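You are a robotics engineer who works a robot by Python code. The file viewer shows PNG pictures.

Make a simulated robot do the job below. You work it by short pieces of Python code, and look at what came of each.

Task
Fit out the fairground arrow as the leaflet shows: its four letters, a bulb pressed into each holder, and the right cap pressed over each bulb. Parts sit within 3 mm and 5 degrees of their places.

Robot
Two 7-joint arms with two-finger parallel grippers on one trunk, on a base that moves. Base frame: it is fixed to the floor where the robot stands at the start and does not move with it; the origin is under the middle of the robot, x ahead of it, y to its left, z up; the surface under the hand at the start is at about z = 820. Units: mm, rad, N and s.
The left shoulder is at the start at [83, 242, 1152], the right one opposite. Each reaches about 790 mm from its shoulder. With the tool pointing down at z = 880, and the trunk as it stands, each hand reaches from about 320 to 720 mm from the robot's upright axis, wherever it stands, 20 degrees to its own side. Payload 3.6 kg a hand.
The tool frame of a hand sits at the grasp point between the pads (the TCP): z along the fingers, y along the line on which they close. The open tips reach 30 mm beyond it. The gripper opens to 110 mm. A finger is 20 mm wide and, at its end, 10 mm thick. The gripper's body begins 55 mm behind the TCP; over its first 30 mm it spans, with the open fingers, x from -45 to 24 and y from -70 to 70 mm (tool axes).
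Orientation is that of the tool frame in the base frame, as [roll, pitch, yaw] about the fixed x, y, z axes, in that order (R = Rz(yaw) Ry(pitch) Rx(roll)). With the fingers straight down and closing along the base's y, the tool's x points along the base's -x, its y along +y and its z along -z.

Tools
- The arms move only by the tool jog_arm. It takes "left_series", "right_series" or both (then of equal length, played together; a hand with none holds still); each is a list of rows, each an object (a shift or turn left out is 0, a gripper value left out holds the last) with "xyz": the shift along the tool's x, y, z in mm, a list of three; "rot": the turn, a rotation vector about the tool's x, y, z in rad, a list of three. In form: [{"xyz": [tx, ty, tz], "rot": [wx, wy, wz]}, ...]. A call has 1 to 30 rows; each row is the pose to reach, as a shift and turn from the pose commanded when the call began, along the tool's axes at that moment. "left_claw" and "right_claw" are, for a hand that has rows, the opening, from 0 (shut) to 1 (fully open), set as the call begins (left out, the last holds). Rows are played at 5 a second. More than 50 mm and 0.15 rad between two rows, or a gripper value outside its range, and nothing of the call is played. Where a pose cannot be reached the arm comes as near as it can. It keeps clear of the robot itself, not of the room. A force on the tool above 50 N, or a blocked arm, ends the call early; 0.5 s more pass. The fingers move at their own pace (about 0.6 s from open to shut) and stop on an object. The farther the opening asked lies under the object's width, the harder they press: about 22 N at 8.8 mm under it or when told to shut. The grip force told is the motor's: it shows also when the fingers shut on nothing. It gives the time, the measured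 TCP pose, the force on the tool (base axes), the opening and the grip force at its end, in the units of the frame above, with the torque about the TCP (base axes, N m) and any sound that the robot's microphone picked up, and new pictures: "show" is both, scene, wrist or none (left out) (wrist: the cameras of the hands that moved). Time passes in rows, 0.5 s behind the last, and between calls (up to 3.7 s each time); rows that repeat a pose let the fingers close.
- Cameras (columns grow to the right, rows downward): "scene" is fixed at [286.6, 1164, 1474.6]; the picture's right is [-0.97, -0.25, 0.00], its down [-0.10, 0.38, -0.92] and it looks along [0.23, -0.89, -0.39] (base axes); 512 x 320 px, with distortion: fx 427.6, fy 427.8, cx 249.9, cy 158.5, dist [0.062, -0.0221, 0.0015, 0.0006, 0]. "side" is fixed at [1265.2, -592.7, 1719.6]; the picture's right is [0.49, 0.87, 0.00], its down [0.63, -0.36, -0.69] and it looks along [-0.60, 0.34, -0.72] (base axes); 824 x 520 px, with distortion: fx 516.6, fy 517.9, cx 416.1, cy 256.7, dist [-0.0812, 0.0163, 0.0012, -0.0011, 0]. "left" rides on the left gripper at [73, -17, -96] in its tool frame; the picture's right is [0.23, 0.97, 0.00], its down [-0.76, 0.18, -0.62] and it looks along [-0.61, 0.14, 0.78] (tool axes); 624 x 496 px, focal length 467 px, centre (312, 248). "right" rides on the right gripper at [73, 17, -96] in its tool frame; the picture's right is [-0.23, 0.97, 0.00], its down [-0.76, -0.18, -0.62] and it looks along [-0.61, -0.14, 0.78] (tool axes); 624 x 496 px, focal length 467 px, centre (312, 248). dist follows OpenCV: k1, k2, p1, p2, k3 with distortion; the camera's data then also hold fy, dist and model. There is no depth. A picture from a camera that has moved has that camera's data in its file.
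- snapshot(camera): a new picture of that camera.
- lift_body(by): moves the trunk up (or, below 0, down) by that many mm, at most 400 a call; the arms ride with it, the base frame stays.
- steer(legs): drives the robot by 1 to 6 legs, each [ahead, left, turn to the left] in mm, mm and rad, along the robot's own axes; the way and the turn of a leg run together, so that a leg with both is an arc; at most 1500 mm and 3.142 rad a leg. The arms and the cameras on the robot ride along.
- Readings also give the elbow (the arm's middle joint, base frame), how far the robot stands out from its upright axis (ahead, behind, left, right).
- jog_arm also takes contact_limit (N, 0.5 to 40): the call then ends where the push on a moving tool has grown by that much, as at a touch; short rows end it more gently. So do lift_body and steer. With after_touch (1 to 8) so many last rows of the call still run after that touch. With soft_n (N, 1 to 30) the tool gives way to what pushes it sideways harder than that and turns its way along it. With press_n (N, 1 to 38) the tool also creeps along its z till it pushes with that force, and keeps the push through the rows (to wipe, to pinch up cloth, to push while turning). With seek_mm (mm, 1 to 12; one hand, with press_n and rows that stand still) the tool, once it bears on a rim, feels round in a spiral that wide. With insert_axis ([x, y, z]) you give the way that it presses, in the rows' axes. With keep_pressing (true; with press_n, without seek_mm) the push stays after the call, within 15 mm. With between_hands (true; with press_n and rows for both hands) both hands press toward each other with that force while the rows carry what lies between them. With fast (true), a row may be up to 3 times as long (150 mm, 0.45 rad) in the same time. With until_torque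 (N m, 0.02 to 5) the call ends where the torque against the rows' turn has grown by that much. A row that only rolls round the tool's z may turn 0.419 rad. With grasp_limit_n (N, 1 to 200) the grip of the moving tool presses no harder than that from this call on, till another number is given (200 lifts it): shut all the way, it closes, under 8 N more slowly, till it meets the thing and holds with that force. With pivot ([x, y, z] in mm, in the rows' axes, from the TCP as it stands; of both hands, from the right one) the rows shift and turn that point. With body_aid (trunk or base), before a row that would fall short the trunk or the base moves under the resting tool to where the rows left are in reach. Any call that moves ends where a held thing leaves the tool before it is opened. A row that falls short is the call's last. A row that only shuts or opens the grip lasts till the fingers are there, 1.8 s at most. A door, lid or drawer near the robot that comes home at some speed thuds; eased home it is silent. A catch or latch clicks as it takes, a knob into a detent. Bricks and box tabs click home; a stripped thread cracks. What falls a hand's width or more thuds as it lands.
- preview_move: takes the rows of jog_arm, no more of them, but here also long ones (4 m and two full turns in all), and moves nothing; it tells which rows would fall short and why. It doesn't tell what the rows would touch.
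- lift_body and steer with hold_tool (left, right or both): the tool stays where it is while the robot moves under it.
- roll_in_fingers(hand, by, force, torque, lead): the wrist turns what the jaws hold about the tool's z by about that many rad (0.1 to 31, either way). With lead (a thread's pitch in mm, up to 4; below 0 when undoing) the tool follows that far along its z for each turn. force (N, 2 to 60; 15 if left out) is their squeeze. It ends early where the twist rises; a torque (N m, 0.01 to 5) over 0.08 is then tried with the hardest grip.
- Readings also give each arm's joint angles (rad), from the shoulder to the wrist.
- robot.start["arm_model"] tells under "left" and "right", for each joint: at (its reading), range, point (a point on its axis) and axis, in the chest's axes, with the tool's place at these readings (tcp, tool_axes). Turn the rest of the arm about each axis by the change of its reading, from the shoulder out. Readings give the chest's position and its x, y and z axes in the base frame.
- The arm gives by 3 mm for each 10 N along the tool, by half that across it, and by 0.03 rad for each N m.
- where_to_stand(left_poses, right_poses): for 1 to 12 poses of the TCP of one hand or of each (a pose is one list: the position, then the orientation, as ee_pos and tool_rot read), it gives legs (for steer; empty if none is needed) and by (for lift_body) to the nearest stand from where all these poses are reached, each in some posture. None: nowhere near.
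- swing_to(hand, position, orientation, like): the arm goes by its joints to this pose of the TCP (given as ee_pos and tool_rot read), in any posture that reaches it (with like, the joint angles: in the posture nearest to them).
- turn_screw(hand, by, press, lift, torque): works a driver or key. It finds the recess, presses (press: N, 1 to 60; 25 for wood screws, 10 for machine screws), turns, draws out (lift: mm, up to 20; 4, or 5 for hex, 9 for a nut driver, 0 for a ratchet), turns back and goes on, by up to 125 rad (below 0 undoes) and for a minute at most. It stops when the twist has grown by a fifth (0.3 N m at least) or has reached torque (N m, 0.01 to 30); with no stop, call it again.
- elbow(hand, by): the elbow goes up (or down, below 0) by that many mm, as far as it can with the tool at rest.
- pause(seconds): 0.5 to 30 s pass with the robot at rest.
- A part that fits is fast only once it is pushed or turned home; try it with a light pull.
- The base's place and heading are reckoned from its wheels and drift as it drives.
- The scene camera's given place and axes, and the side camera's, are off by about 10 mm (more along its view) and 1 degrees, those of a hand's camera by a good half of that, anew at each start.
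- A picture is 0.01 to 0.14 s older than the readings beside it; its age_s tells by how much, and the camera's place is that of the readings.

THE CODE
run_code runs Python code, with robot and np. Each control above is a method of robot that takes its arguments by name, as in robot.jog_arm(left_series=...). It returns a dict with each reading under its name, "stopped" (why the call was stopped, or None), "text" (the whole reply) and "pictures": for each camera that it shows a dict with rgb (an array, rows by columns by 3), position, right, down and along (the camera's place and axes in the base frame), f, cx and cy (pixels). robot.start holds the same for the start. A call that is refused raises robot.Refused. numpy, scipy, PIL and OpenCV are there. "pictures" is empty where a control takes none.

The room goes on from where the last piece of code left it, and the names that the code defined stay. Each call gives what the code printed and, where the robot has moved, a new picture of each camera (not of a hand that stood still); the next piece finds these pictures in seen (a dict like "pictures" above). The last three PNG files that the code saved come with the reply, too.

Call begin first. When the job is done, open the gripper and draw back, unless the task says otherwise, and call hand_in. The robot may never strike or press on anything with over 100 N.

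Request:
begin()

```text
The code runs in /workdir/runs/start0.
clock: 0.0
left_ee_pos: [347.9, -20.9, 1180.5]
left_tool_rot: [-3.138, 0.001, -3.141]
left_wrist_force: [-0.5, -1.0, -0.7]
left_wrist_torque: [0.0, 0.0, -0.03]
left_grip_width: 110.0
left_grip_force: 0.1
left_joint angles: [2.313, 0.169, -1.436, 1.745, 2.861, -2.066, 2.346]
left_elbow: [346.3, 266.6, 1322.1]
right_ee_pos: [339.6, -457.5, 1075.7]
right_tool_rot: [-3.141, 0.001, -3.139]
right_wrist_force: [0.5, -0.4, -1.0]
right_wrist_torque: [0.02, 0.02, -0.02]
right_grip_width: 109.8
right_grip_force: 0.0
right_joint angles: [0.532, 2.084, -0.312, 2.086, 2.548, -1.696, 0.82]
right_elbow: [56.0, -516.9, 1294.6]
trunk travel left (down, up): [-269.0, 494.0]
robot x, y, heading: [-2.4, 1.0, 0.001]
stands out: [423.0, 270.0, 319.0, 591.0]
chest position: [63.3, 0.2, 1155.9]
chest axes: [[0.9842, 0.0, -0.1772], [0.0, 1.0, 0.0002], [0.1772, -0.0002, 0.9842]]
at 0 s; pictures: scene, right, left, side
```

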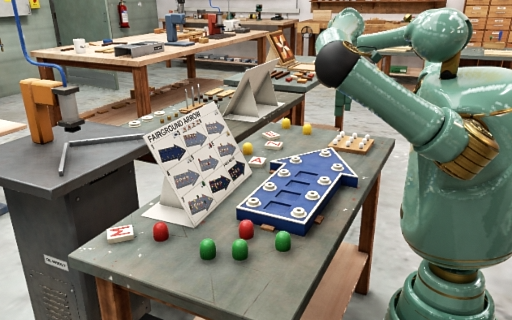

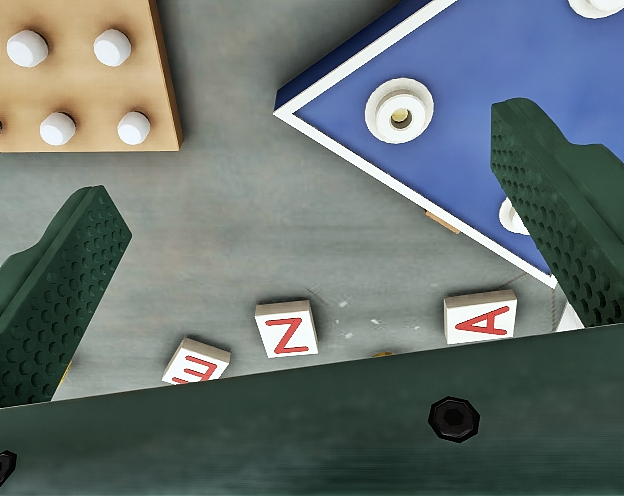

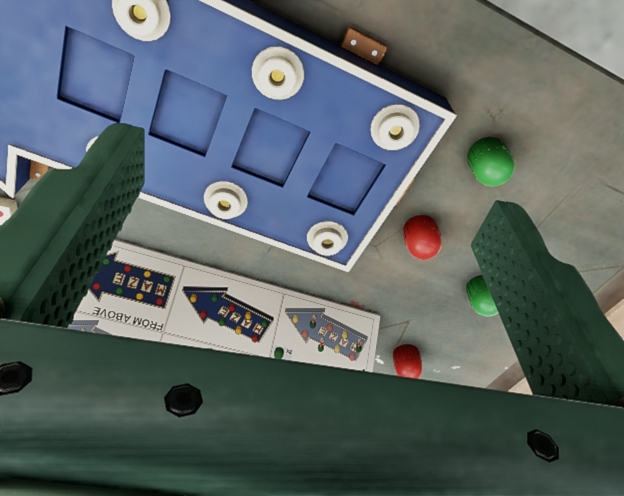

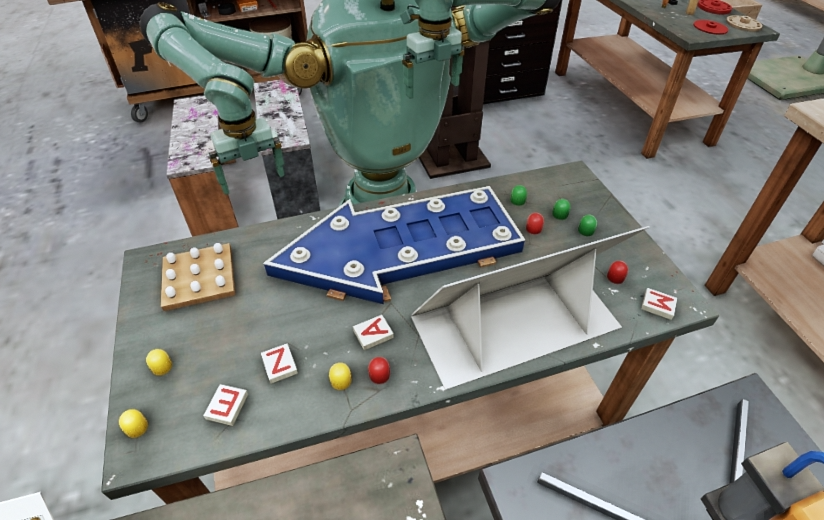

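```python
import numpy as np, cv2, os
from PIL import Image
print(os.getcwd())
st=robot.start
print(st.keys())
for k,v in st.items():
    if k not in('pictures','text'): print(k,v)
for k,p in st['pictures'].items():
    print(k,{a:(b if a!='rgb' else b.shape) for a,b in p.items()})
def save(name,rgb,scale=1,crop=None):
    im=rgb
    if crop: im=im[crop[1]:crop[3],crop[0]:crop[2]]
    if scale!=1: im=cv2.resize(im,None,fx=scale,fy=scale,interpolation=cv2.INTER_CUBIC)
    Image.fromarray(im).save(name)
save('a.png',st['pictures']['scene']['rgb'],5,(90,90,400,280))
save('b.png',st['pictures']['side']['rgb'],2.2,(90,140,730,500))
```

```text
/workdir/runs/start0
dict_keys(['stopped', 'text', 'clock', 'left_ee_pos', 'left_tool_rot', 'left_wrist_force', 'left_wrist_torque', 'left_grip_width', 'left_grip_force', 'left_joint angles', 'left_elbow', 'right_ee_pos', 'right_tool_rot', 'right_wrist_force', 'right_wrist_torque', 'right_grip_width', 'right_grip_force', 'right_joint angles', 'right_elbow', 'trunk travel left (down, up)', 'robot x, y, heading', 'stands out', 'chest position', 'chest axes', 'pictures', 'arm_model'])
stopped None
clock 0.0
left_ee_pos [347.9, -20.9, 1180.5]
left_tool_rot [-3.138, 0.001, -3.141]
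left_wrist_force [-0.5, -1.0, -0.7]
left_wrist_torque [0.0, 0.0, -0.03]
left_grip_width 110.0
left_grip_force 0.1
left_joint angles [2.313, 0.169, -1.436, 1.745, 2.861, -2.066, 2.346]
left_elbow [346.3, 266.6, 1322.1]
right_ee_pos [339.6, -457.5, 1075.7]
right_tool_rot [-3.141, 0.001, -3.139]
right_wrist_force [0.5, -0.4, -1.0]
right_wrist_torque [0.02, 0.02, -0.02]
right_grip_width 109.8
right_grip_force 0.0
right_joint angles [0.532, 2.084, -0.312, 2.086, 2.548, -1.696, 0.82]
right_elbow [56.0, -516.9, 1294.6]
trunk travel left (down, up) [-269.0, 494.0]
robot x, y, heading [-2.4, 1.0, 0.001]
stands out [423.0, 270.0, 319.0, 591.0]
chest position [63.3, 0.2, 1155.9]
chest axes [[0.9842, 0.0, -0.1772], [0.0, 1.0, 0.0002], [0.1772, -0.0002, 0.9842]]
arm_model {'left': {'at': [2.31343, 0.16877, -1.43588, 1.74481, 2.8599, -2.06682, 2.34642], 'range': [[-1.15192, 2.96706], [-0.40143, 2.56563], [-2.56563, 2.56563], [0.03491, 2.51327], [-2.86234, 2.86234], [-2.86234, 2.86234], [-3.00197, 3.00197]], 'point': [[19.5, 173.9, 0.2], [19.5, 242.0, 0.1], [87.4, 257.7, 62.6], [246.9, 265.9, 214.4], [259.2, 174.5, 243.2], [240.7, -19.6, 261.4], [250.5, -19.7, 207.3]], 'axis': [[0.0, -1.0, 0.0002], [-0.6765, 0.0002, 0.7364], [-0.726, -0.1681, -0.6669], [0.687, -0.1327, -0.7144], [0.0945, 0.9912, -0.0932], [-0.6976, 0.6069, 0.3808], [-0.1782, 0.0019, 0.984]], 'slides': [False, False, False, False, False, False, False], 'tcp': [274.5, -20.0, 74.5], 'tool_axes': [[-0.984, -0.0004, -0.1782], [-0.0001, 1.0, -0.002], [0.1782, -0.0019, -0.984]]}, 'right': {'at': [0.53302, 2.08375, -0.31276, 2.08532, 2.54748, -1.69594, 0.82048], 'range': [[-1.15192, 2.96706], [-0.40143, 2.56563], [-2.56563, 2.56563], [0.03491, 2.51327], [-2.86234, 2.86234], [-2.86234, 2.86234], [-3.00197, 3.00197]], 'point': [[19.4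, -173.4, 0.2], [19.4, -241.5, 0.2], [-3.9, -323.0, 39.8], [-30.6, -517.7, 139.5], [64.8, -514.6, 155.0], [251.8, -456.4, 157.4], [261.5, -456.4, 103.3]], 'axis': [[0.0, -1.0, 0.0002], [-0.861, -0.0001, -0.5086], [-0.2496, -0.8712, 0.4227], [-0.1568, 0.4671, 0.8702], [0.9547, 0.2973, 0.0124], [0.7126, -0.5901, -0.3795], [0.177, -0.0009, -0.9842]], 'slides': [False, False, False, False, False, False, False], 'tcp': [285.4, -456.5, -29.6], 'tool_axes': [[-0.9842, -0.0012, -0.177], [-0.001, 1.0, -0.0011], [0.177, -0.0009, -0.9842]]}}
scene {'position': array([ 286.6, 1164. , 1474.6]), 'right': array([-0.9692, -0.2462,  0.    ]), 'down': array([-0.0964,  0.3795, -0.9202]), 'along': array([ 0.2265, -0.8918, -0.3915]), 'f': 427.6, 'cx': 249.9, 'cy': 158.5, 'fy': 427.8, 'dist': array([ 0.062 , -0.0221,  0.0015,  0.0006,  0.    ]), 'model': 'radial', 'age_s': 0.083, 'rgb': (320, 512, 3)}
right {'position': array([ 268.6, -438.4, 1170.5]), 'right': array([ 0.227 ,  0.9739, -0.0021]), 'down': array([ 0.7622, -0.1764,  0.6229]), 'along': array([ 0.6061, -0.143 , -0.7824]), 'f': 467.2, 'cx': 312.0, 'cy': 248.0, 'age_s': 0.062, 'rgb': (496, 624, 3)}
left {'position': array([ 274.7,  -36.5, 1275.8]), 'right': array([-0.227 ,  0.9738, -0.0024]), 'down': array([0.7604, 0.1788, 0.6244]), 'along': array([ 0.6085,  0.1399, -0.7811]), 'f': 467.2, 'cx': 312.0, 'cy': 248.0, 'age_s': 0.078, 'rgb': (496, 624, 3)}
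side {'position': array([1265.2, -592.7, 1719.6]), 'right': array([0.4947, 0.869 , 0.    ]), 'down': array([ 0.6253, -0.356 , -0.6945]), 'along': array([-0.6036,  0.3436, -0.7195]), 'f': 516.6, 'cx': 416.1, 'cy': 256.7, 'fy': 517.9, 'dist': array([-0.0812,  0.0163,  0.0012, -0.0011,  0.    ]), 'model': 'radial', 'age_s': 0.089, 'rgb': (520, 824, 3)}
at 0 s; pictures: a.png, b.png
```

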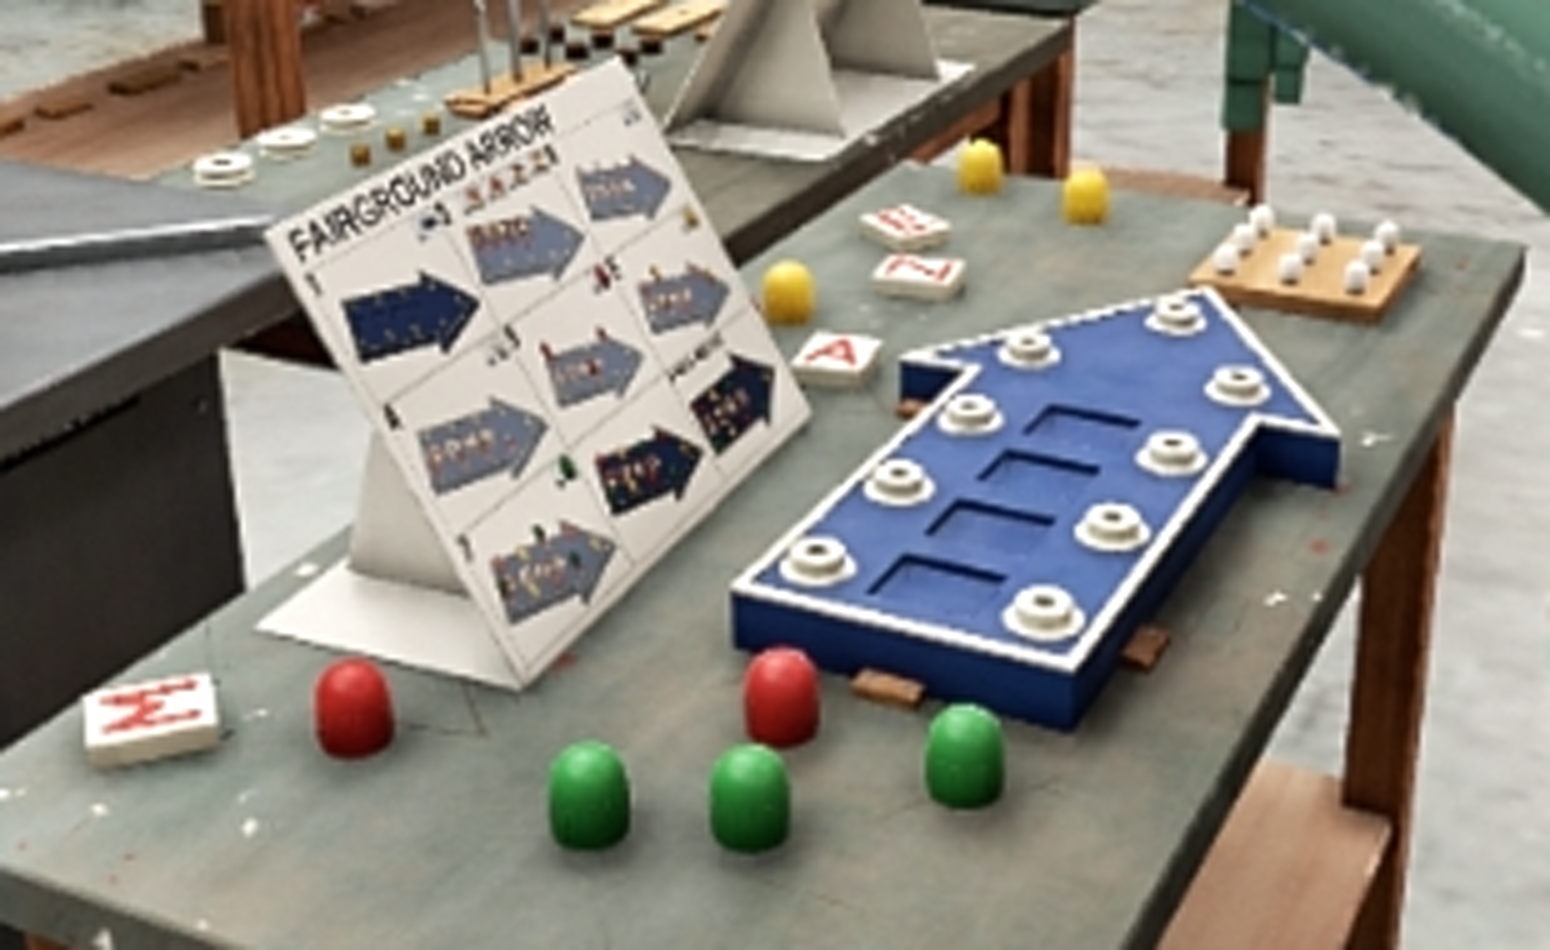

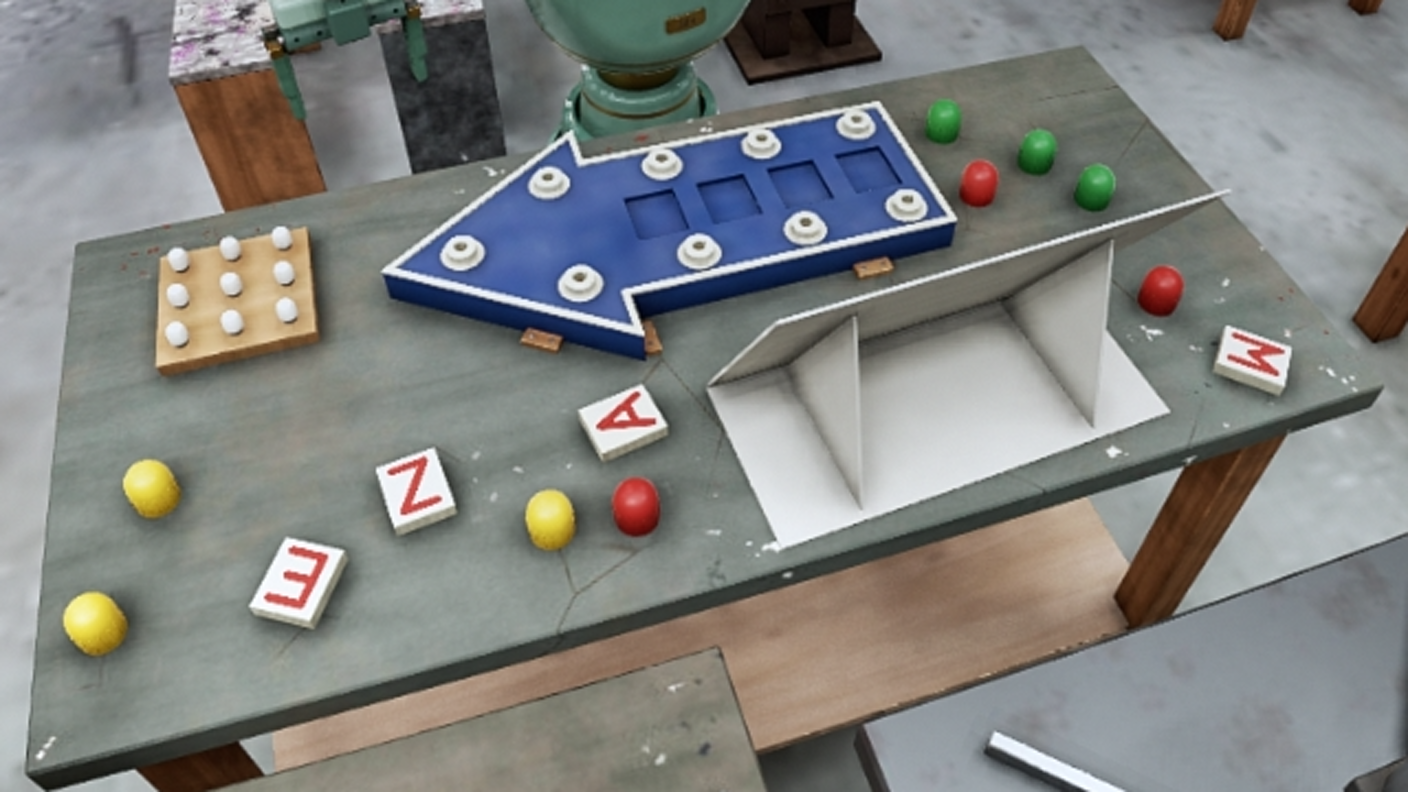

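```python
from scipy.spatial.transform import Rotation as Rot
def K(p): return np.array([[p['f'],0,p['cx']],[0,p.get('fy',p['f']),p['cy']],[0,0,1.]])
def Rc(p): 
    M=np.array([p['right'],p['down'],p['along']]).T
    u,s,vt=np.linalg.svd(M); return u@vt
def ray(p,uv):
    d=p.get('dist',np.zeros(5))
    n=cv2.undistortPoints(np.array([[uv]],float),K(p),np.array(d,float))[0,0]
    v=Rc(p)@np.array([n[0],n[1],1.]); return v/np.linalg.norm(v)
def onz(p,uv,z):
    v=ray(p,uv); o=np.array(p['position']); return o+v*(z-o[2])/v[2]
def proj(p,X):
    X=np.atleast_2d(np.array(X,float)); c=(X-np.array(p['position']))@Rc(p)
    uv,_=cv2.projectPoints(c,np.zeros(3),np.zeros(3),K(p),np.array(p.get('dist',np.zeros(5)),float))
    return uv[:,0]
def tri(obs):
    A=np.zeros((3,3));b=np.zeros(3)
    for p,uv in obs:
        v=ray(p,uv);M=np.eye(3)-np.outer(v,v);A+=M;b+=M@np.array(p['position'])
    X=np.linalg.solve(A,b)
    return X,[np.round(proj(p,X)[0]-uv,1) for p,uv in obs]
np.set_printoptions(precision=2,suppress=True,linewidth=160)
P0=st['pictures']
sd=lambda x,y:(90+x/2.2,140+y/2.2)
sc=lambda x,y:(90+x/5,90+y/5)
for n,a,b in [('tip',sd(385,271),sc(1210,287)),('tail near',sd(879,102),sc(1075,668)),('tail far',sd(955,219),sc(733,587)),('leaf topL',sd(1228,191),sc(268,230)),('leaf topR',sd(778,321),sc(617,58)),('leaf botR',sd(709,385),sc(812,418)),('M',sd(1255,354),sc(150,705)),('A',sd(622,415),sc(838,352)),('Z',sd(415,485),sc(920,268)),('E',sd(298,577),sc(905,222))]:
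    print(n,tri([(P0['side'],a),(P0['scene'],b)]))
for n,a in dict(g1=sd(943,125),g2=sd(1036,155),g3=sd(1095,190),r1=sd(979,186),r2=sd(1160,294),r3=sd(636,510),y1=sd(550,523),y2=sd(152,492),y3=sd(95,627)).items():
    print(n,onz(P0['side'],a,840))
for a in [(77,243),(1083,46),(1383,388),(25,775)]: print(onz(P0['side'],sd(*a),820))
for a in [(178,259),(282,237),(177,333),(287,310)]: print(onz(P0['side'],sd(*a),860))
```

```text
tip (array([ 362.46, -491.16,  833.11]), [array([-0. , -0.1]), array([-0.,  0.])])
tail near (array([392.64, 133.39, 840.82]), [array([-0.6, -0.6]), array([-0.7,  0.4])])
tail far (array([603.37,  87.99, 837.78]), [array([-0.8, -0.6]), array([-0.8,  0.3])])
leaf topL (array([ 858.92,  143.45, 1061.84]), [array([-2.9, -1. ]), array([-2.1,  0.2])])
leaf topR (array([ 788.9 , -269.05, 1055.05]), [array([-0.7, -0.6]), array([-0.4,  0.2])])
leaf botR (array([ 638.21, -248.14,  792.43]), [array([-0.9, -0.8]), array([-0.7,  0.3])])
M (array([900.02, 254.21, 814.04]), [array([-2.5, -0.8]), array([-2.1,  0.1])])
A (array([ 639.55, -345.64,  806.4 ]), [array([-0.3, -0.3]), array([-0.2,  0.1])])
Z (array([ 614.26, -551.53,  803.14]), [array([-0.2, -0.2]), array([-0.1,  0.1])])
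E (array([ 652.79, -676.52,  799.01]), [array([0., 0.]), array([ 0., -0.])])
g1 [469.89 176.23 840.  ]
g2 [568.84 239.17 840.  ]
g3 [649.83 258.59 840.  ]
r1 [578.12 144.91 840.  ]
r2 [805.9  206.98 840.  ]
r3 [ 762.59 -389.75  840.  ]
y1 [ 737.05 -461.78  840.  ]
y2 [ 530.44 -768.39  840.  ]
y3 [ 642.77 -838.19  840.  ]
[ 129.68 -786.75  820.  ]
[411.04 465.88 820.  ]
[1006.08  334.55  820.  ]
[ 732.12 -916.3   820.  ]
[ 261.86 -683.82  860.  ]
[ 285.27 -576.45  860.  ]
[ 367.69 -705.73  860.  ]
[ 392.73 -599.25  860.  ]
at 0 s; pictures: none, as the robot has not moved
```

```python
S={'r':st}
def upd(r):
    S['r']=r; return r
def pose(h):
    r=S['r']; return np.array(r[h+'_ee_pos'],float), Rot.from_euler('xyz',r[h+'_tool_rot']).as_matrix()
RD=np.diag([-1.,1,-1])
def Rz(a): return Rot.from_euler('z',a,degrees=True).as_matrix()
def Ry(a): return Rot.from_euler('y',a,degrees=True).as_matrix()
def Rx(a): return Rot.from_euler('x',a,degrees=True).as_matrix()
def down(yaw=0,tilt=0): return Rz(yaw)@Ry(-tilt)@RD
def mkrows(h,wps,step=40,rstep=0.13):
    p0,R0=pose(h); rows=[]; pp,Rp=p0,R0
    for p,R in wps:
        p=np.array(p,float); R=Rp if R is None else R
        rv=Rot.from_matrix(Rp.T@R).as_rotvec()
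        n=max(1,int(np.ceil(max(np.linalg.norm(p-pp)/step,np.linalg.norm(rv)/rstep))))
        for i in range(1,n+1):
            q=pp+(p-pp)*i/n; Q=Rp@Rot.from_rotvec(rv*i/n).as_matrix()
            rows.append({'xyz':(R0.T@(q-p0)).tolist(),'rot':Rot.from_matrix(R0.T@Q).as_rotvec().tolist()})
        pp,Rp=p,R
    return rows
def rep(h,r=None):
    r=r or S['r']
    p,R=pose(h); 
    yaw=np.degrees(np.arctan2(-R[0,1],R[1,1]))
    print(h,'t',r['clock'],'pos',p,'yaw %.1f'%yaw,'z',np.round(R[:,2],3),'F',r[h+'_wrist_force'],'T',r[h+'_wrist_torque'],'w',r[h+'_grip_width'],'gf',r[h+'_grip_force'],'stop',r['stopped'])
    known=('clock','left_','right_','trunk','robot x','stands','chest','at ')
    for l in r['text'].split('\n'):
        if l.strip() and not l.startswith(known): print('   >',l)
def go(h,p,R=None,claw=None,step=40,rstep=0.13,hold=0,via=(),quiet=False,**kw):
    rows=mkrows(h,list(via)+[(p,R)],step,rstep)
    rows+= [rows[-1]]*hold
    assert len(rows)<=30,len(rows)
    a={h+'_series':rows}
    if claw is not None: a[h+'_claw']=claw
    r=upd(robot.jog_arm(**a,**kw))
    if not quiet or r['stopped']: rep(h)
    return r
def prev(h,p,R=None,via=()):
    rows=mkrows(h,list(via)+[(p,R)],50,0.15)
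    if len(rows)>30: rows=mkrows(h,list(via)+[(p,R)],120,0.4)
    r=robot.preview_move(**{h+'_series':rows}); print(r['text']); return r
def snap(c):
    r=robot.snapshot(camera=c); return r['pictures'][c]
prev('left',[500,20,1130],down(-20,38))
```

```text
every row is in reach
at 0 s; pictures: scene, side
```

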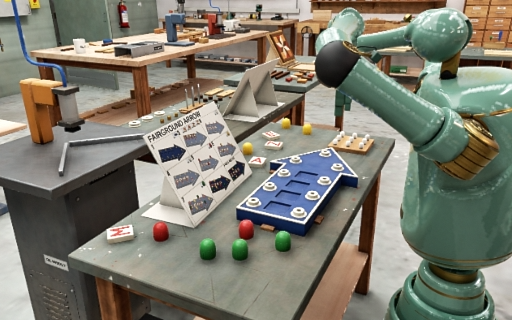

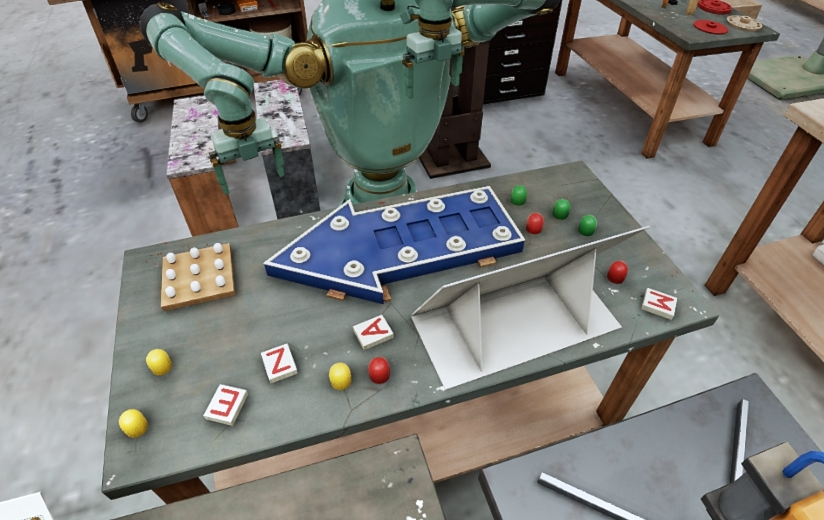

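```python
r=go('left',[500,20,1130],down(-20,38))
p=snap('left'); save('a.png',p['rgb'][::-1,::-1].copy(),2)
```

```text
left t 1.7 pos [ 498.6   20.2 1127.6] yaw -20.0 z [ 0.58 -0.21 -0.79] F [-0.5, 0.4, -0.1] T [-0.02, 0.0, 0.0] w 110.0 gf 0.0 stop None
   > left joints allow a turn about the tool's z of: [5.061, -1.222]
at 2 s; pictures: scene, left, side, a.png
```

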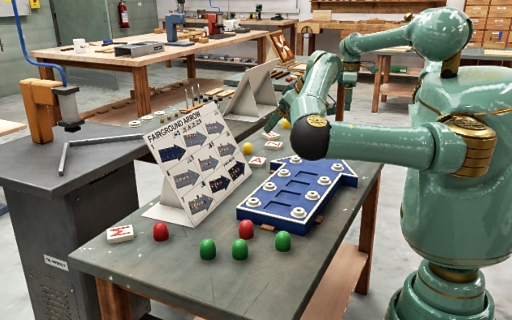

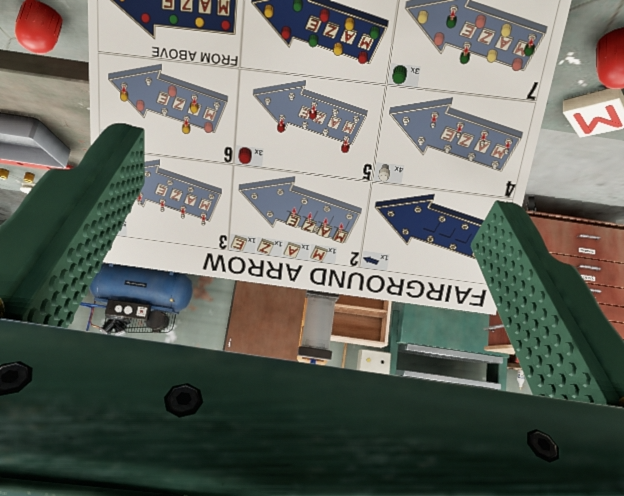

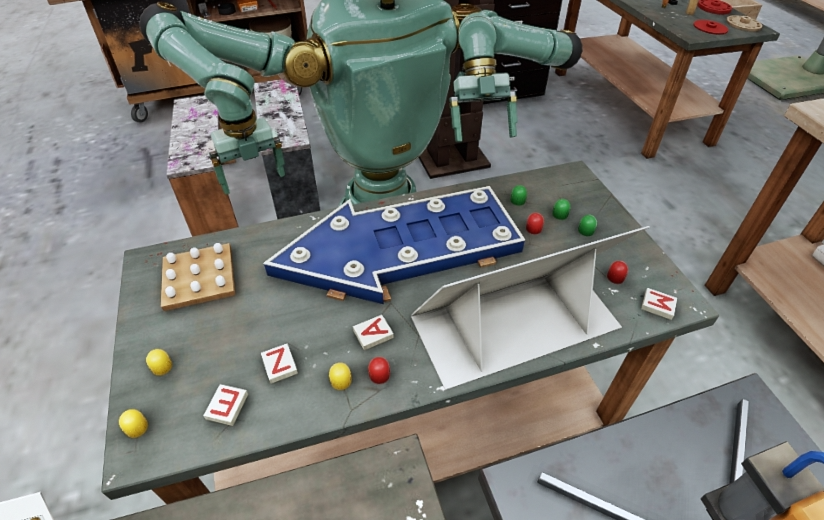

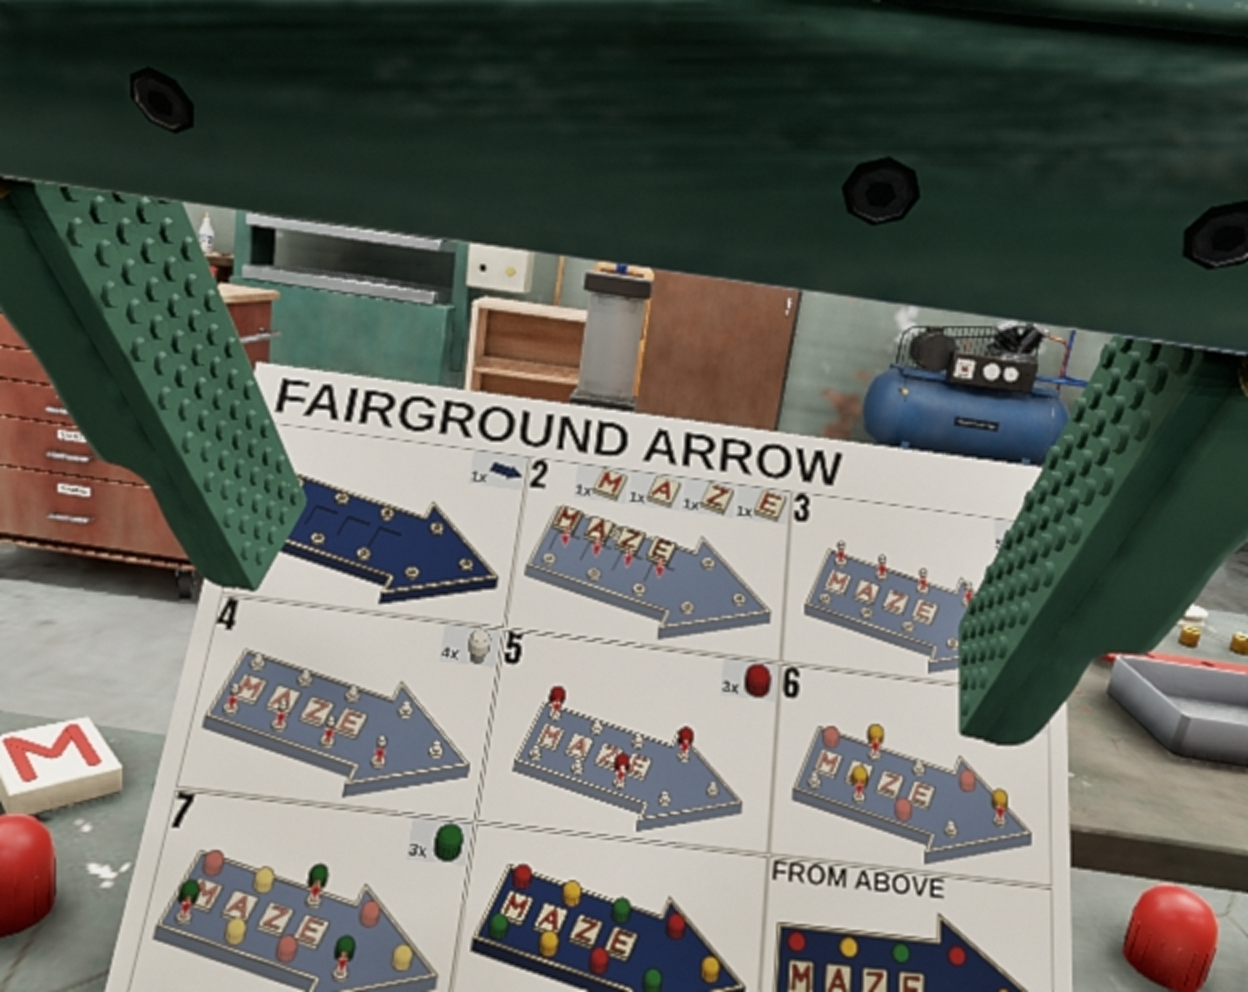

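```python
LP=[p]
r=go('left',[590,-100,985],down(-20,30))
p=snap('left'); LP.append(p); save('a.png',p['rgb'][::-1,::-1].copy(),2.4,(0,130,624,496))
r=go('left',[640,-110,1070],down(-20,40))
p=snap('left'); LP.append(p); save('b.png',p['rgb'][::-1,::-1].copy(),2.4,(0,130,624,496))
r=go('left',[620,50,1030],down(-20,35))
p=snap('left'); LP.append(p); save('c.png',p['rgb'][::-1,::-1].copy(),2.4,(0,130,624,496))
```

```text
left t 4.0 pos [591.3 -99.2 987.4] yaw -19.8 z [ 0.47 -0.17 -0.87] F [-0.5, 0.2, 0.5] T [-0.02, -0.02, -0.01] w 110.0 gf 0.0 stop None
   > left joints allow a turn about the tool's z of: [4.363, -1.571]
left t 5.6 pos [ 638. -111. 1070.] yaw -20.2 z [ 0.6  -0.22 -0.77] F [-0.6, -0.8, 0.1] T [0.01, 0.0, -0.01] w 110.0 gf 0.1 stop None
   > left joints allow a turn about the tool's z of: [4.189, -1.745]
left t 7.8 pos [ 621.6   48.3 1031.7] yaw -20.1 z [ 0.54 -0.19 -0.82] F [-0.2, -0.4, -0.4] T [0.0, 0.01, 0.05] w 110.0 gf 0.0 stop None
   > left joints allow a turn about the tool's z of: [4.189, -1.745]
at 8 s; pictures: scene, left, side, a.png, b.png, c.png
```

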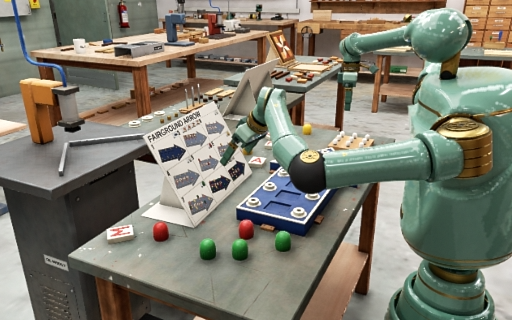

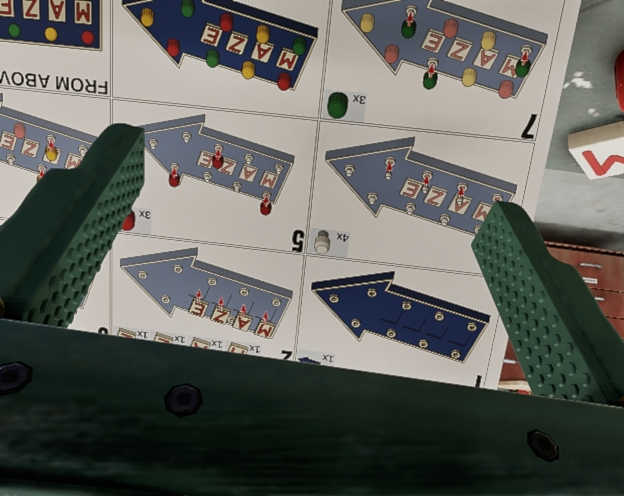

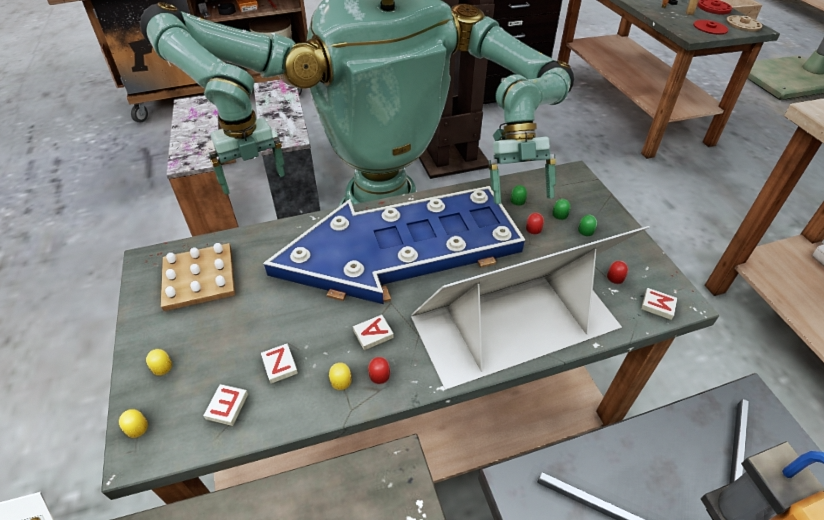

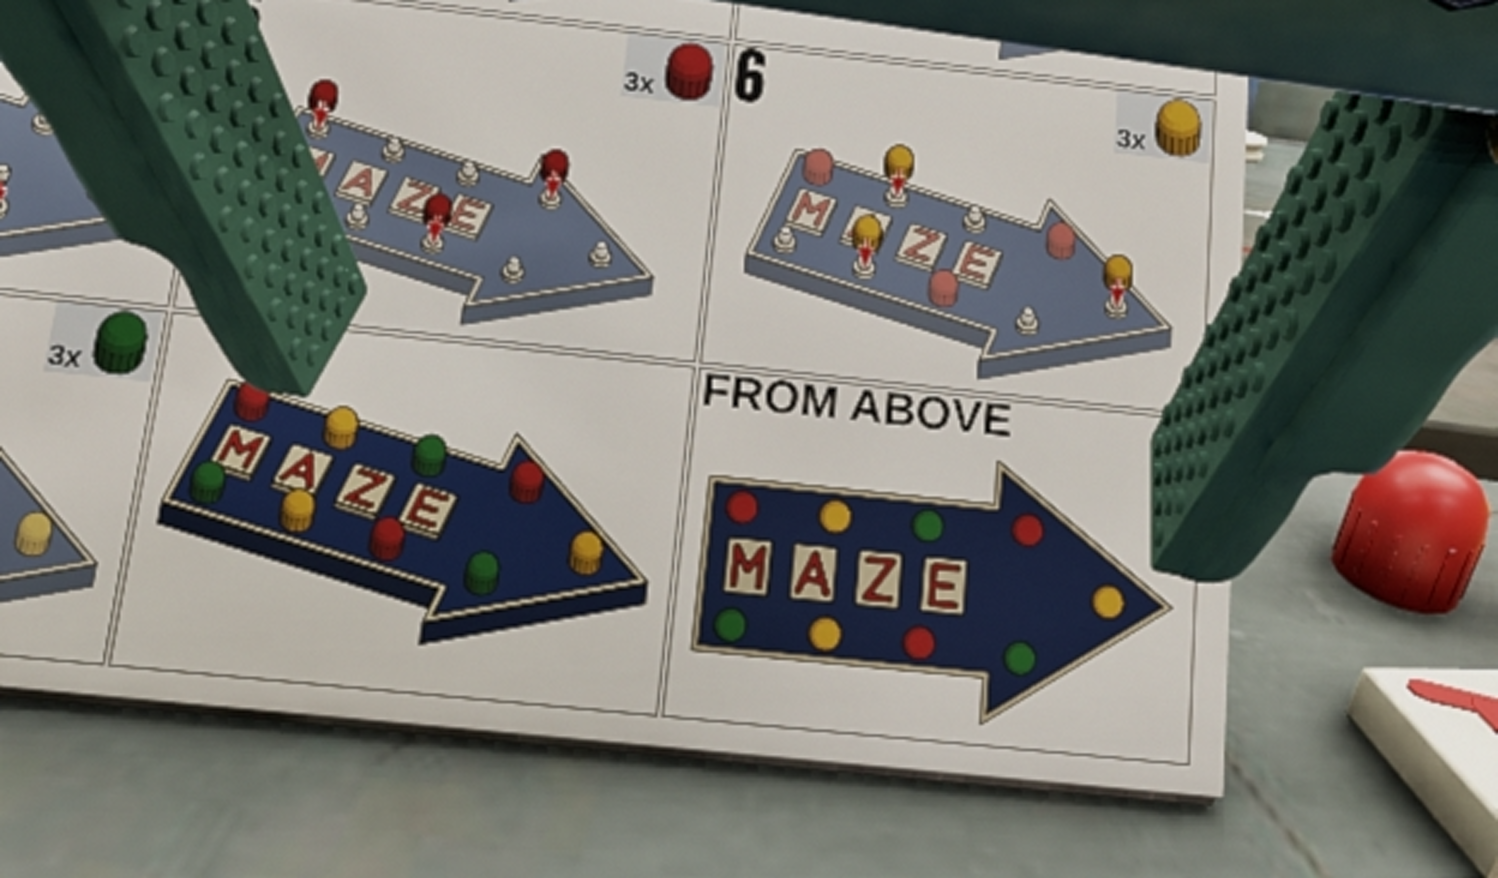

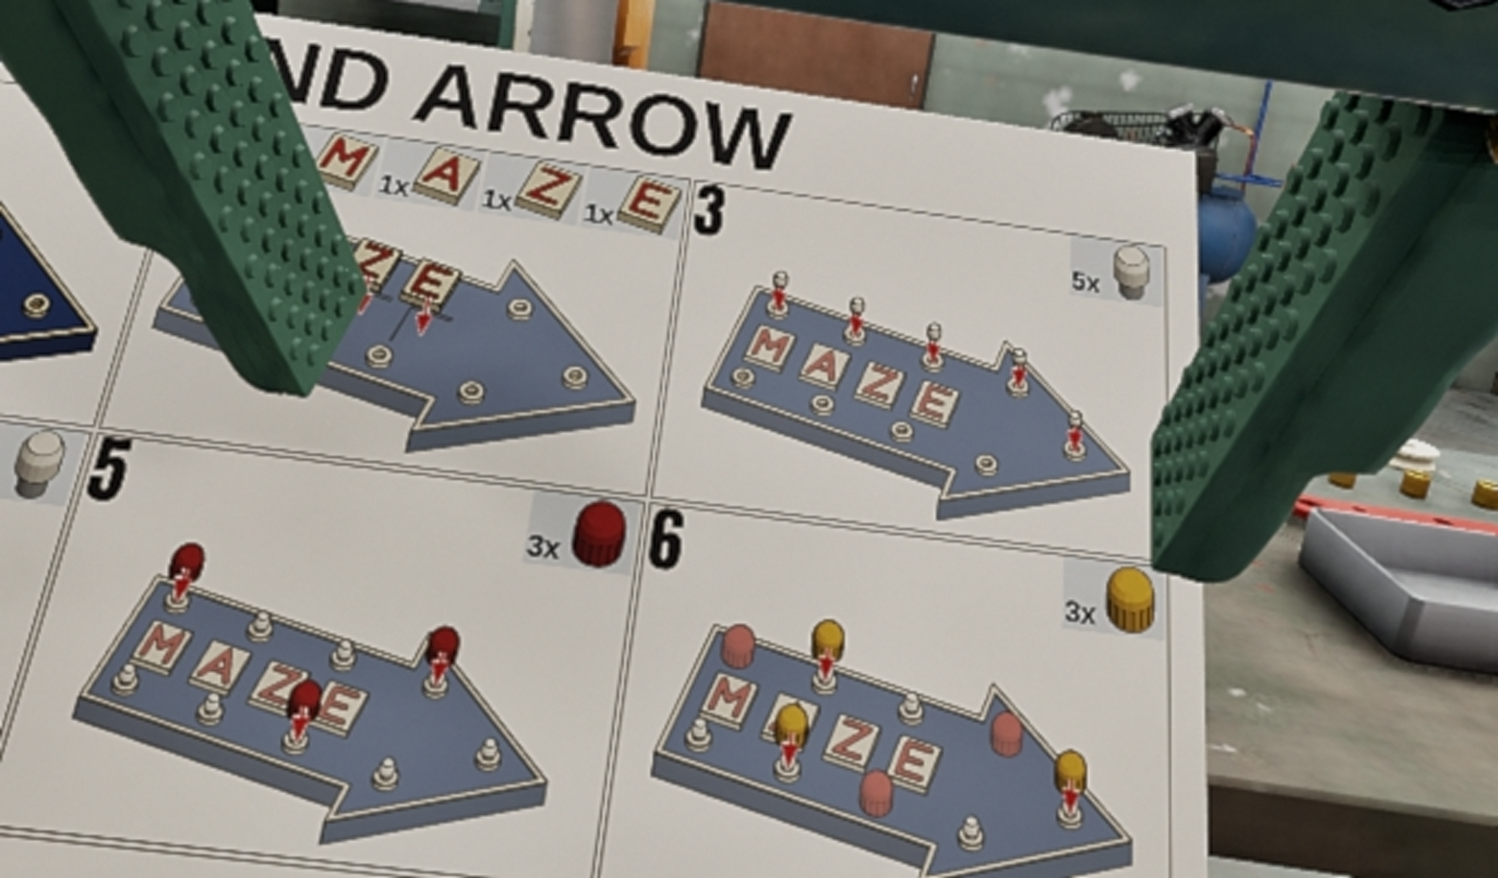

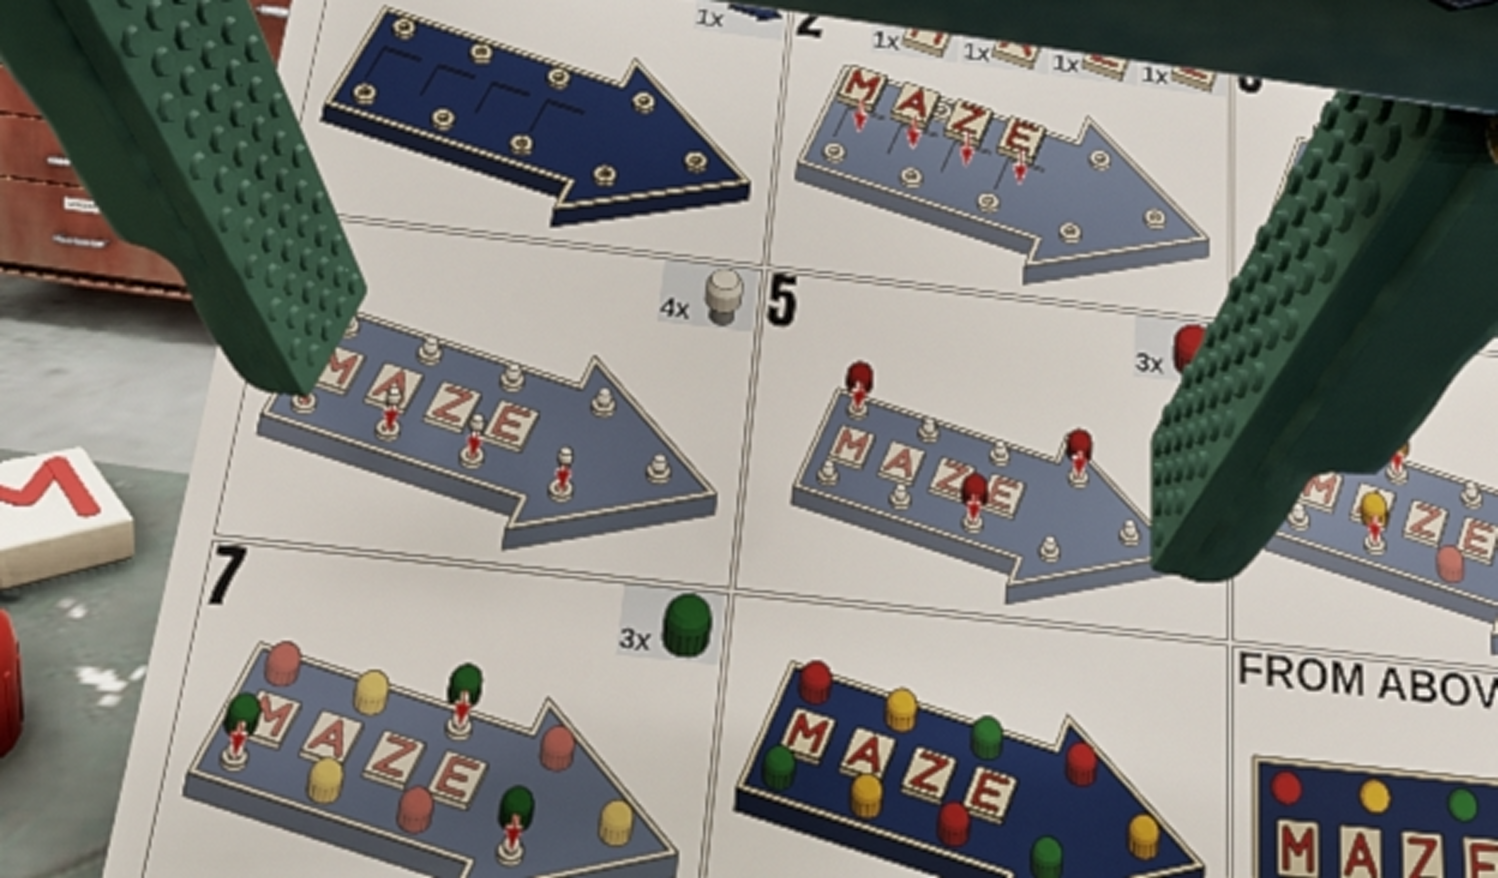

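```python
VIEWS=[]
def view(h,tag=''):
    r=upd(robot.snapshot(camera=h)) if False else robot.snapshot(camera=h)
    p=dict(r['pictures'][h]); p['hand']=h; p['tcp'],p['R']=pose(h); p['tag']=tag; p['base']=S['r']['robot x, y, heading']
    VIEWS.append(p); return p
def relcam(p):
    return p['R'].T@(p['position']-p['tcp']), np.degrees(Rot.from_matrix(p['R'].T@Rc(p)).as_rotvec())
r=robot.snapshot(camera='left'); print(r.keys()); print(r['text'])
for q,R in [([460,40,980],down(-12)),([440,-80,960],down(-12)),([470,20,930],down(-55)),([430,-20,960],down(30))]:
    go('left',q,R); p=view('left'); print(relcam(p))
def sheet(ps,name,scale=1,cols=2):
    ims=[p['rgb'] if isinstance(p,dict) else p for p in ps]
    while len(ims)%cols: ims.append(np.zeros_like(ims[0]))
    save(name,np.vstack([np.hstack(ims[i:i+cols]) for i in range(0,len(ims),cols)]),scale)
sheet(VIEWS,'a.png')
```

```text
dict_keys(['stopped', 'text', 'taken', 'pictures'])
taken
left t 9.3 pos [461.6  43.1 977.6] yaw -11.8 z [ 0.  0. -1.] F [0.0, -0.3, -1.3] T [-0.03, -0.01, -0.03] w 110.0 gf 0.1 stop None
   > left joints allow a turn about the tool's z of: [5.411, -2.094]
(array([ 72.95, -16.54, -96.62]), array([-32.6 , -25.77,  73.74]))
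left t 10.6 pos [439.6 -80.9 960.1] yaw -12.0 z [-0.  0. -1.] F [-0.8, -0.8, 0.4] T [0.0, 0.0, -0.01] w 110.0 gf 0.1 stop None
   > left joints allow a turn about the tool's z of: [5.411, -1.745]
(array([ 73.72, -17.38, -96.69]), array([-32.53, -25.69,  73.72]))
left t 12.2 pos [467.6  20.8 930.6] yaw -55.2 z [-0.01 -0.01 -1.  ] F [0.3, 0.6, 0.7] T [0.0, 0.0, 0.02] w 110.0 gf 0.1 stop None
   > left joints allow a turn about the tool's z of: [4.538, -2.793]
(array([ 70.93, -16.09, -94.05]), array([-32.48, -25.66,  73.71]))
left t 15.0 pos [431.2 -21.6 960.2] yaw 30.1 z [-0.  0. -1.] F [-0.4, -0.7, 0.5] T [0.02, -0.01, 0.01] w 110.0 gf 0.0 stop None
   > left joints allow a turn about the tool's z of: [6.109, -1.222]
(array([ 73.05, -16.34, -96.32]), array([-32.46, -26.02,  73.72]))
at 15 s; pictures: scene, left, side, a.png
```

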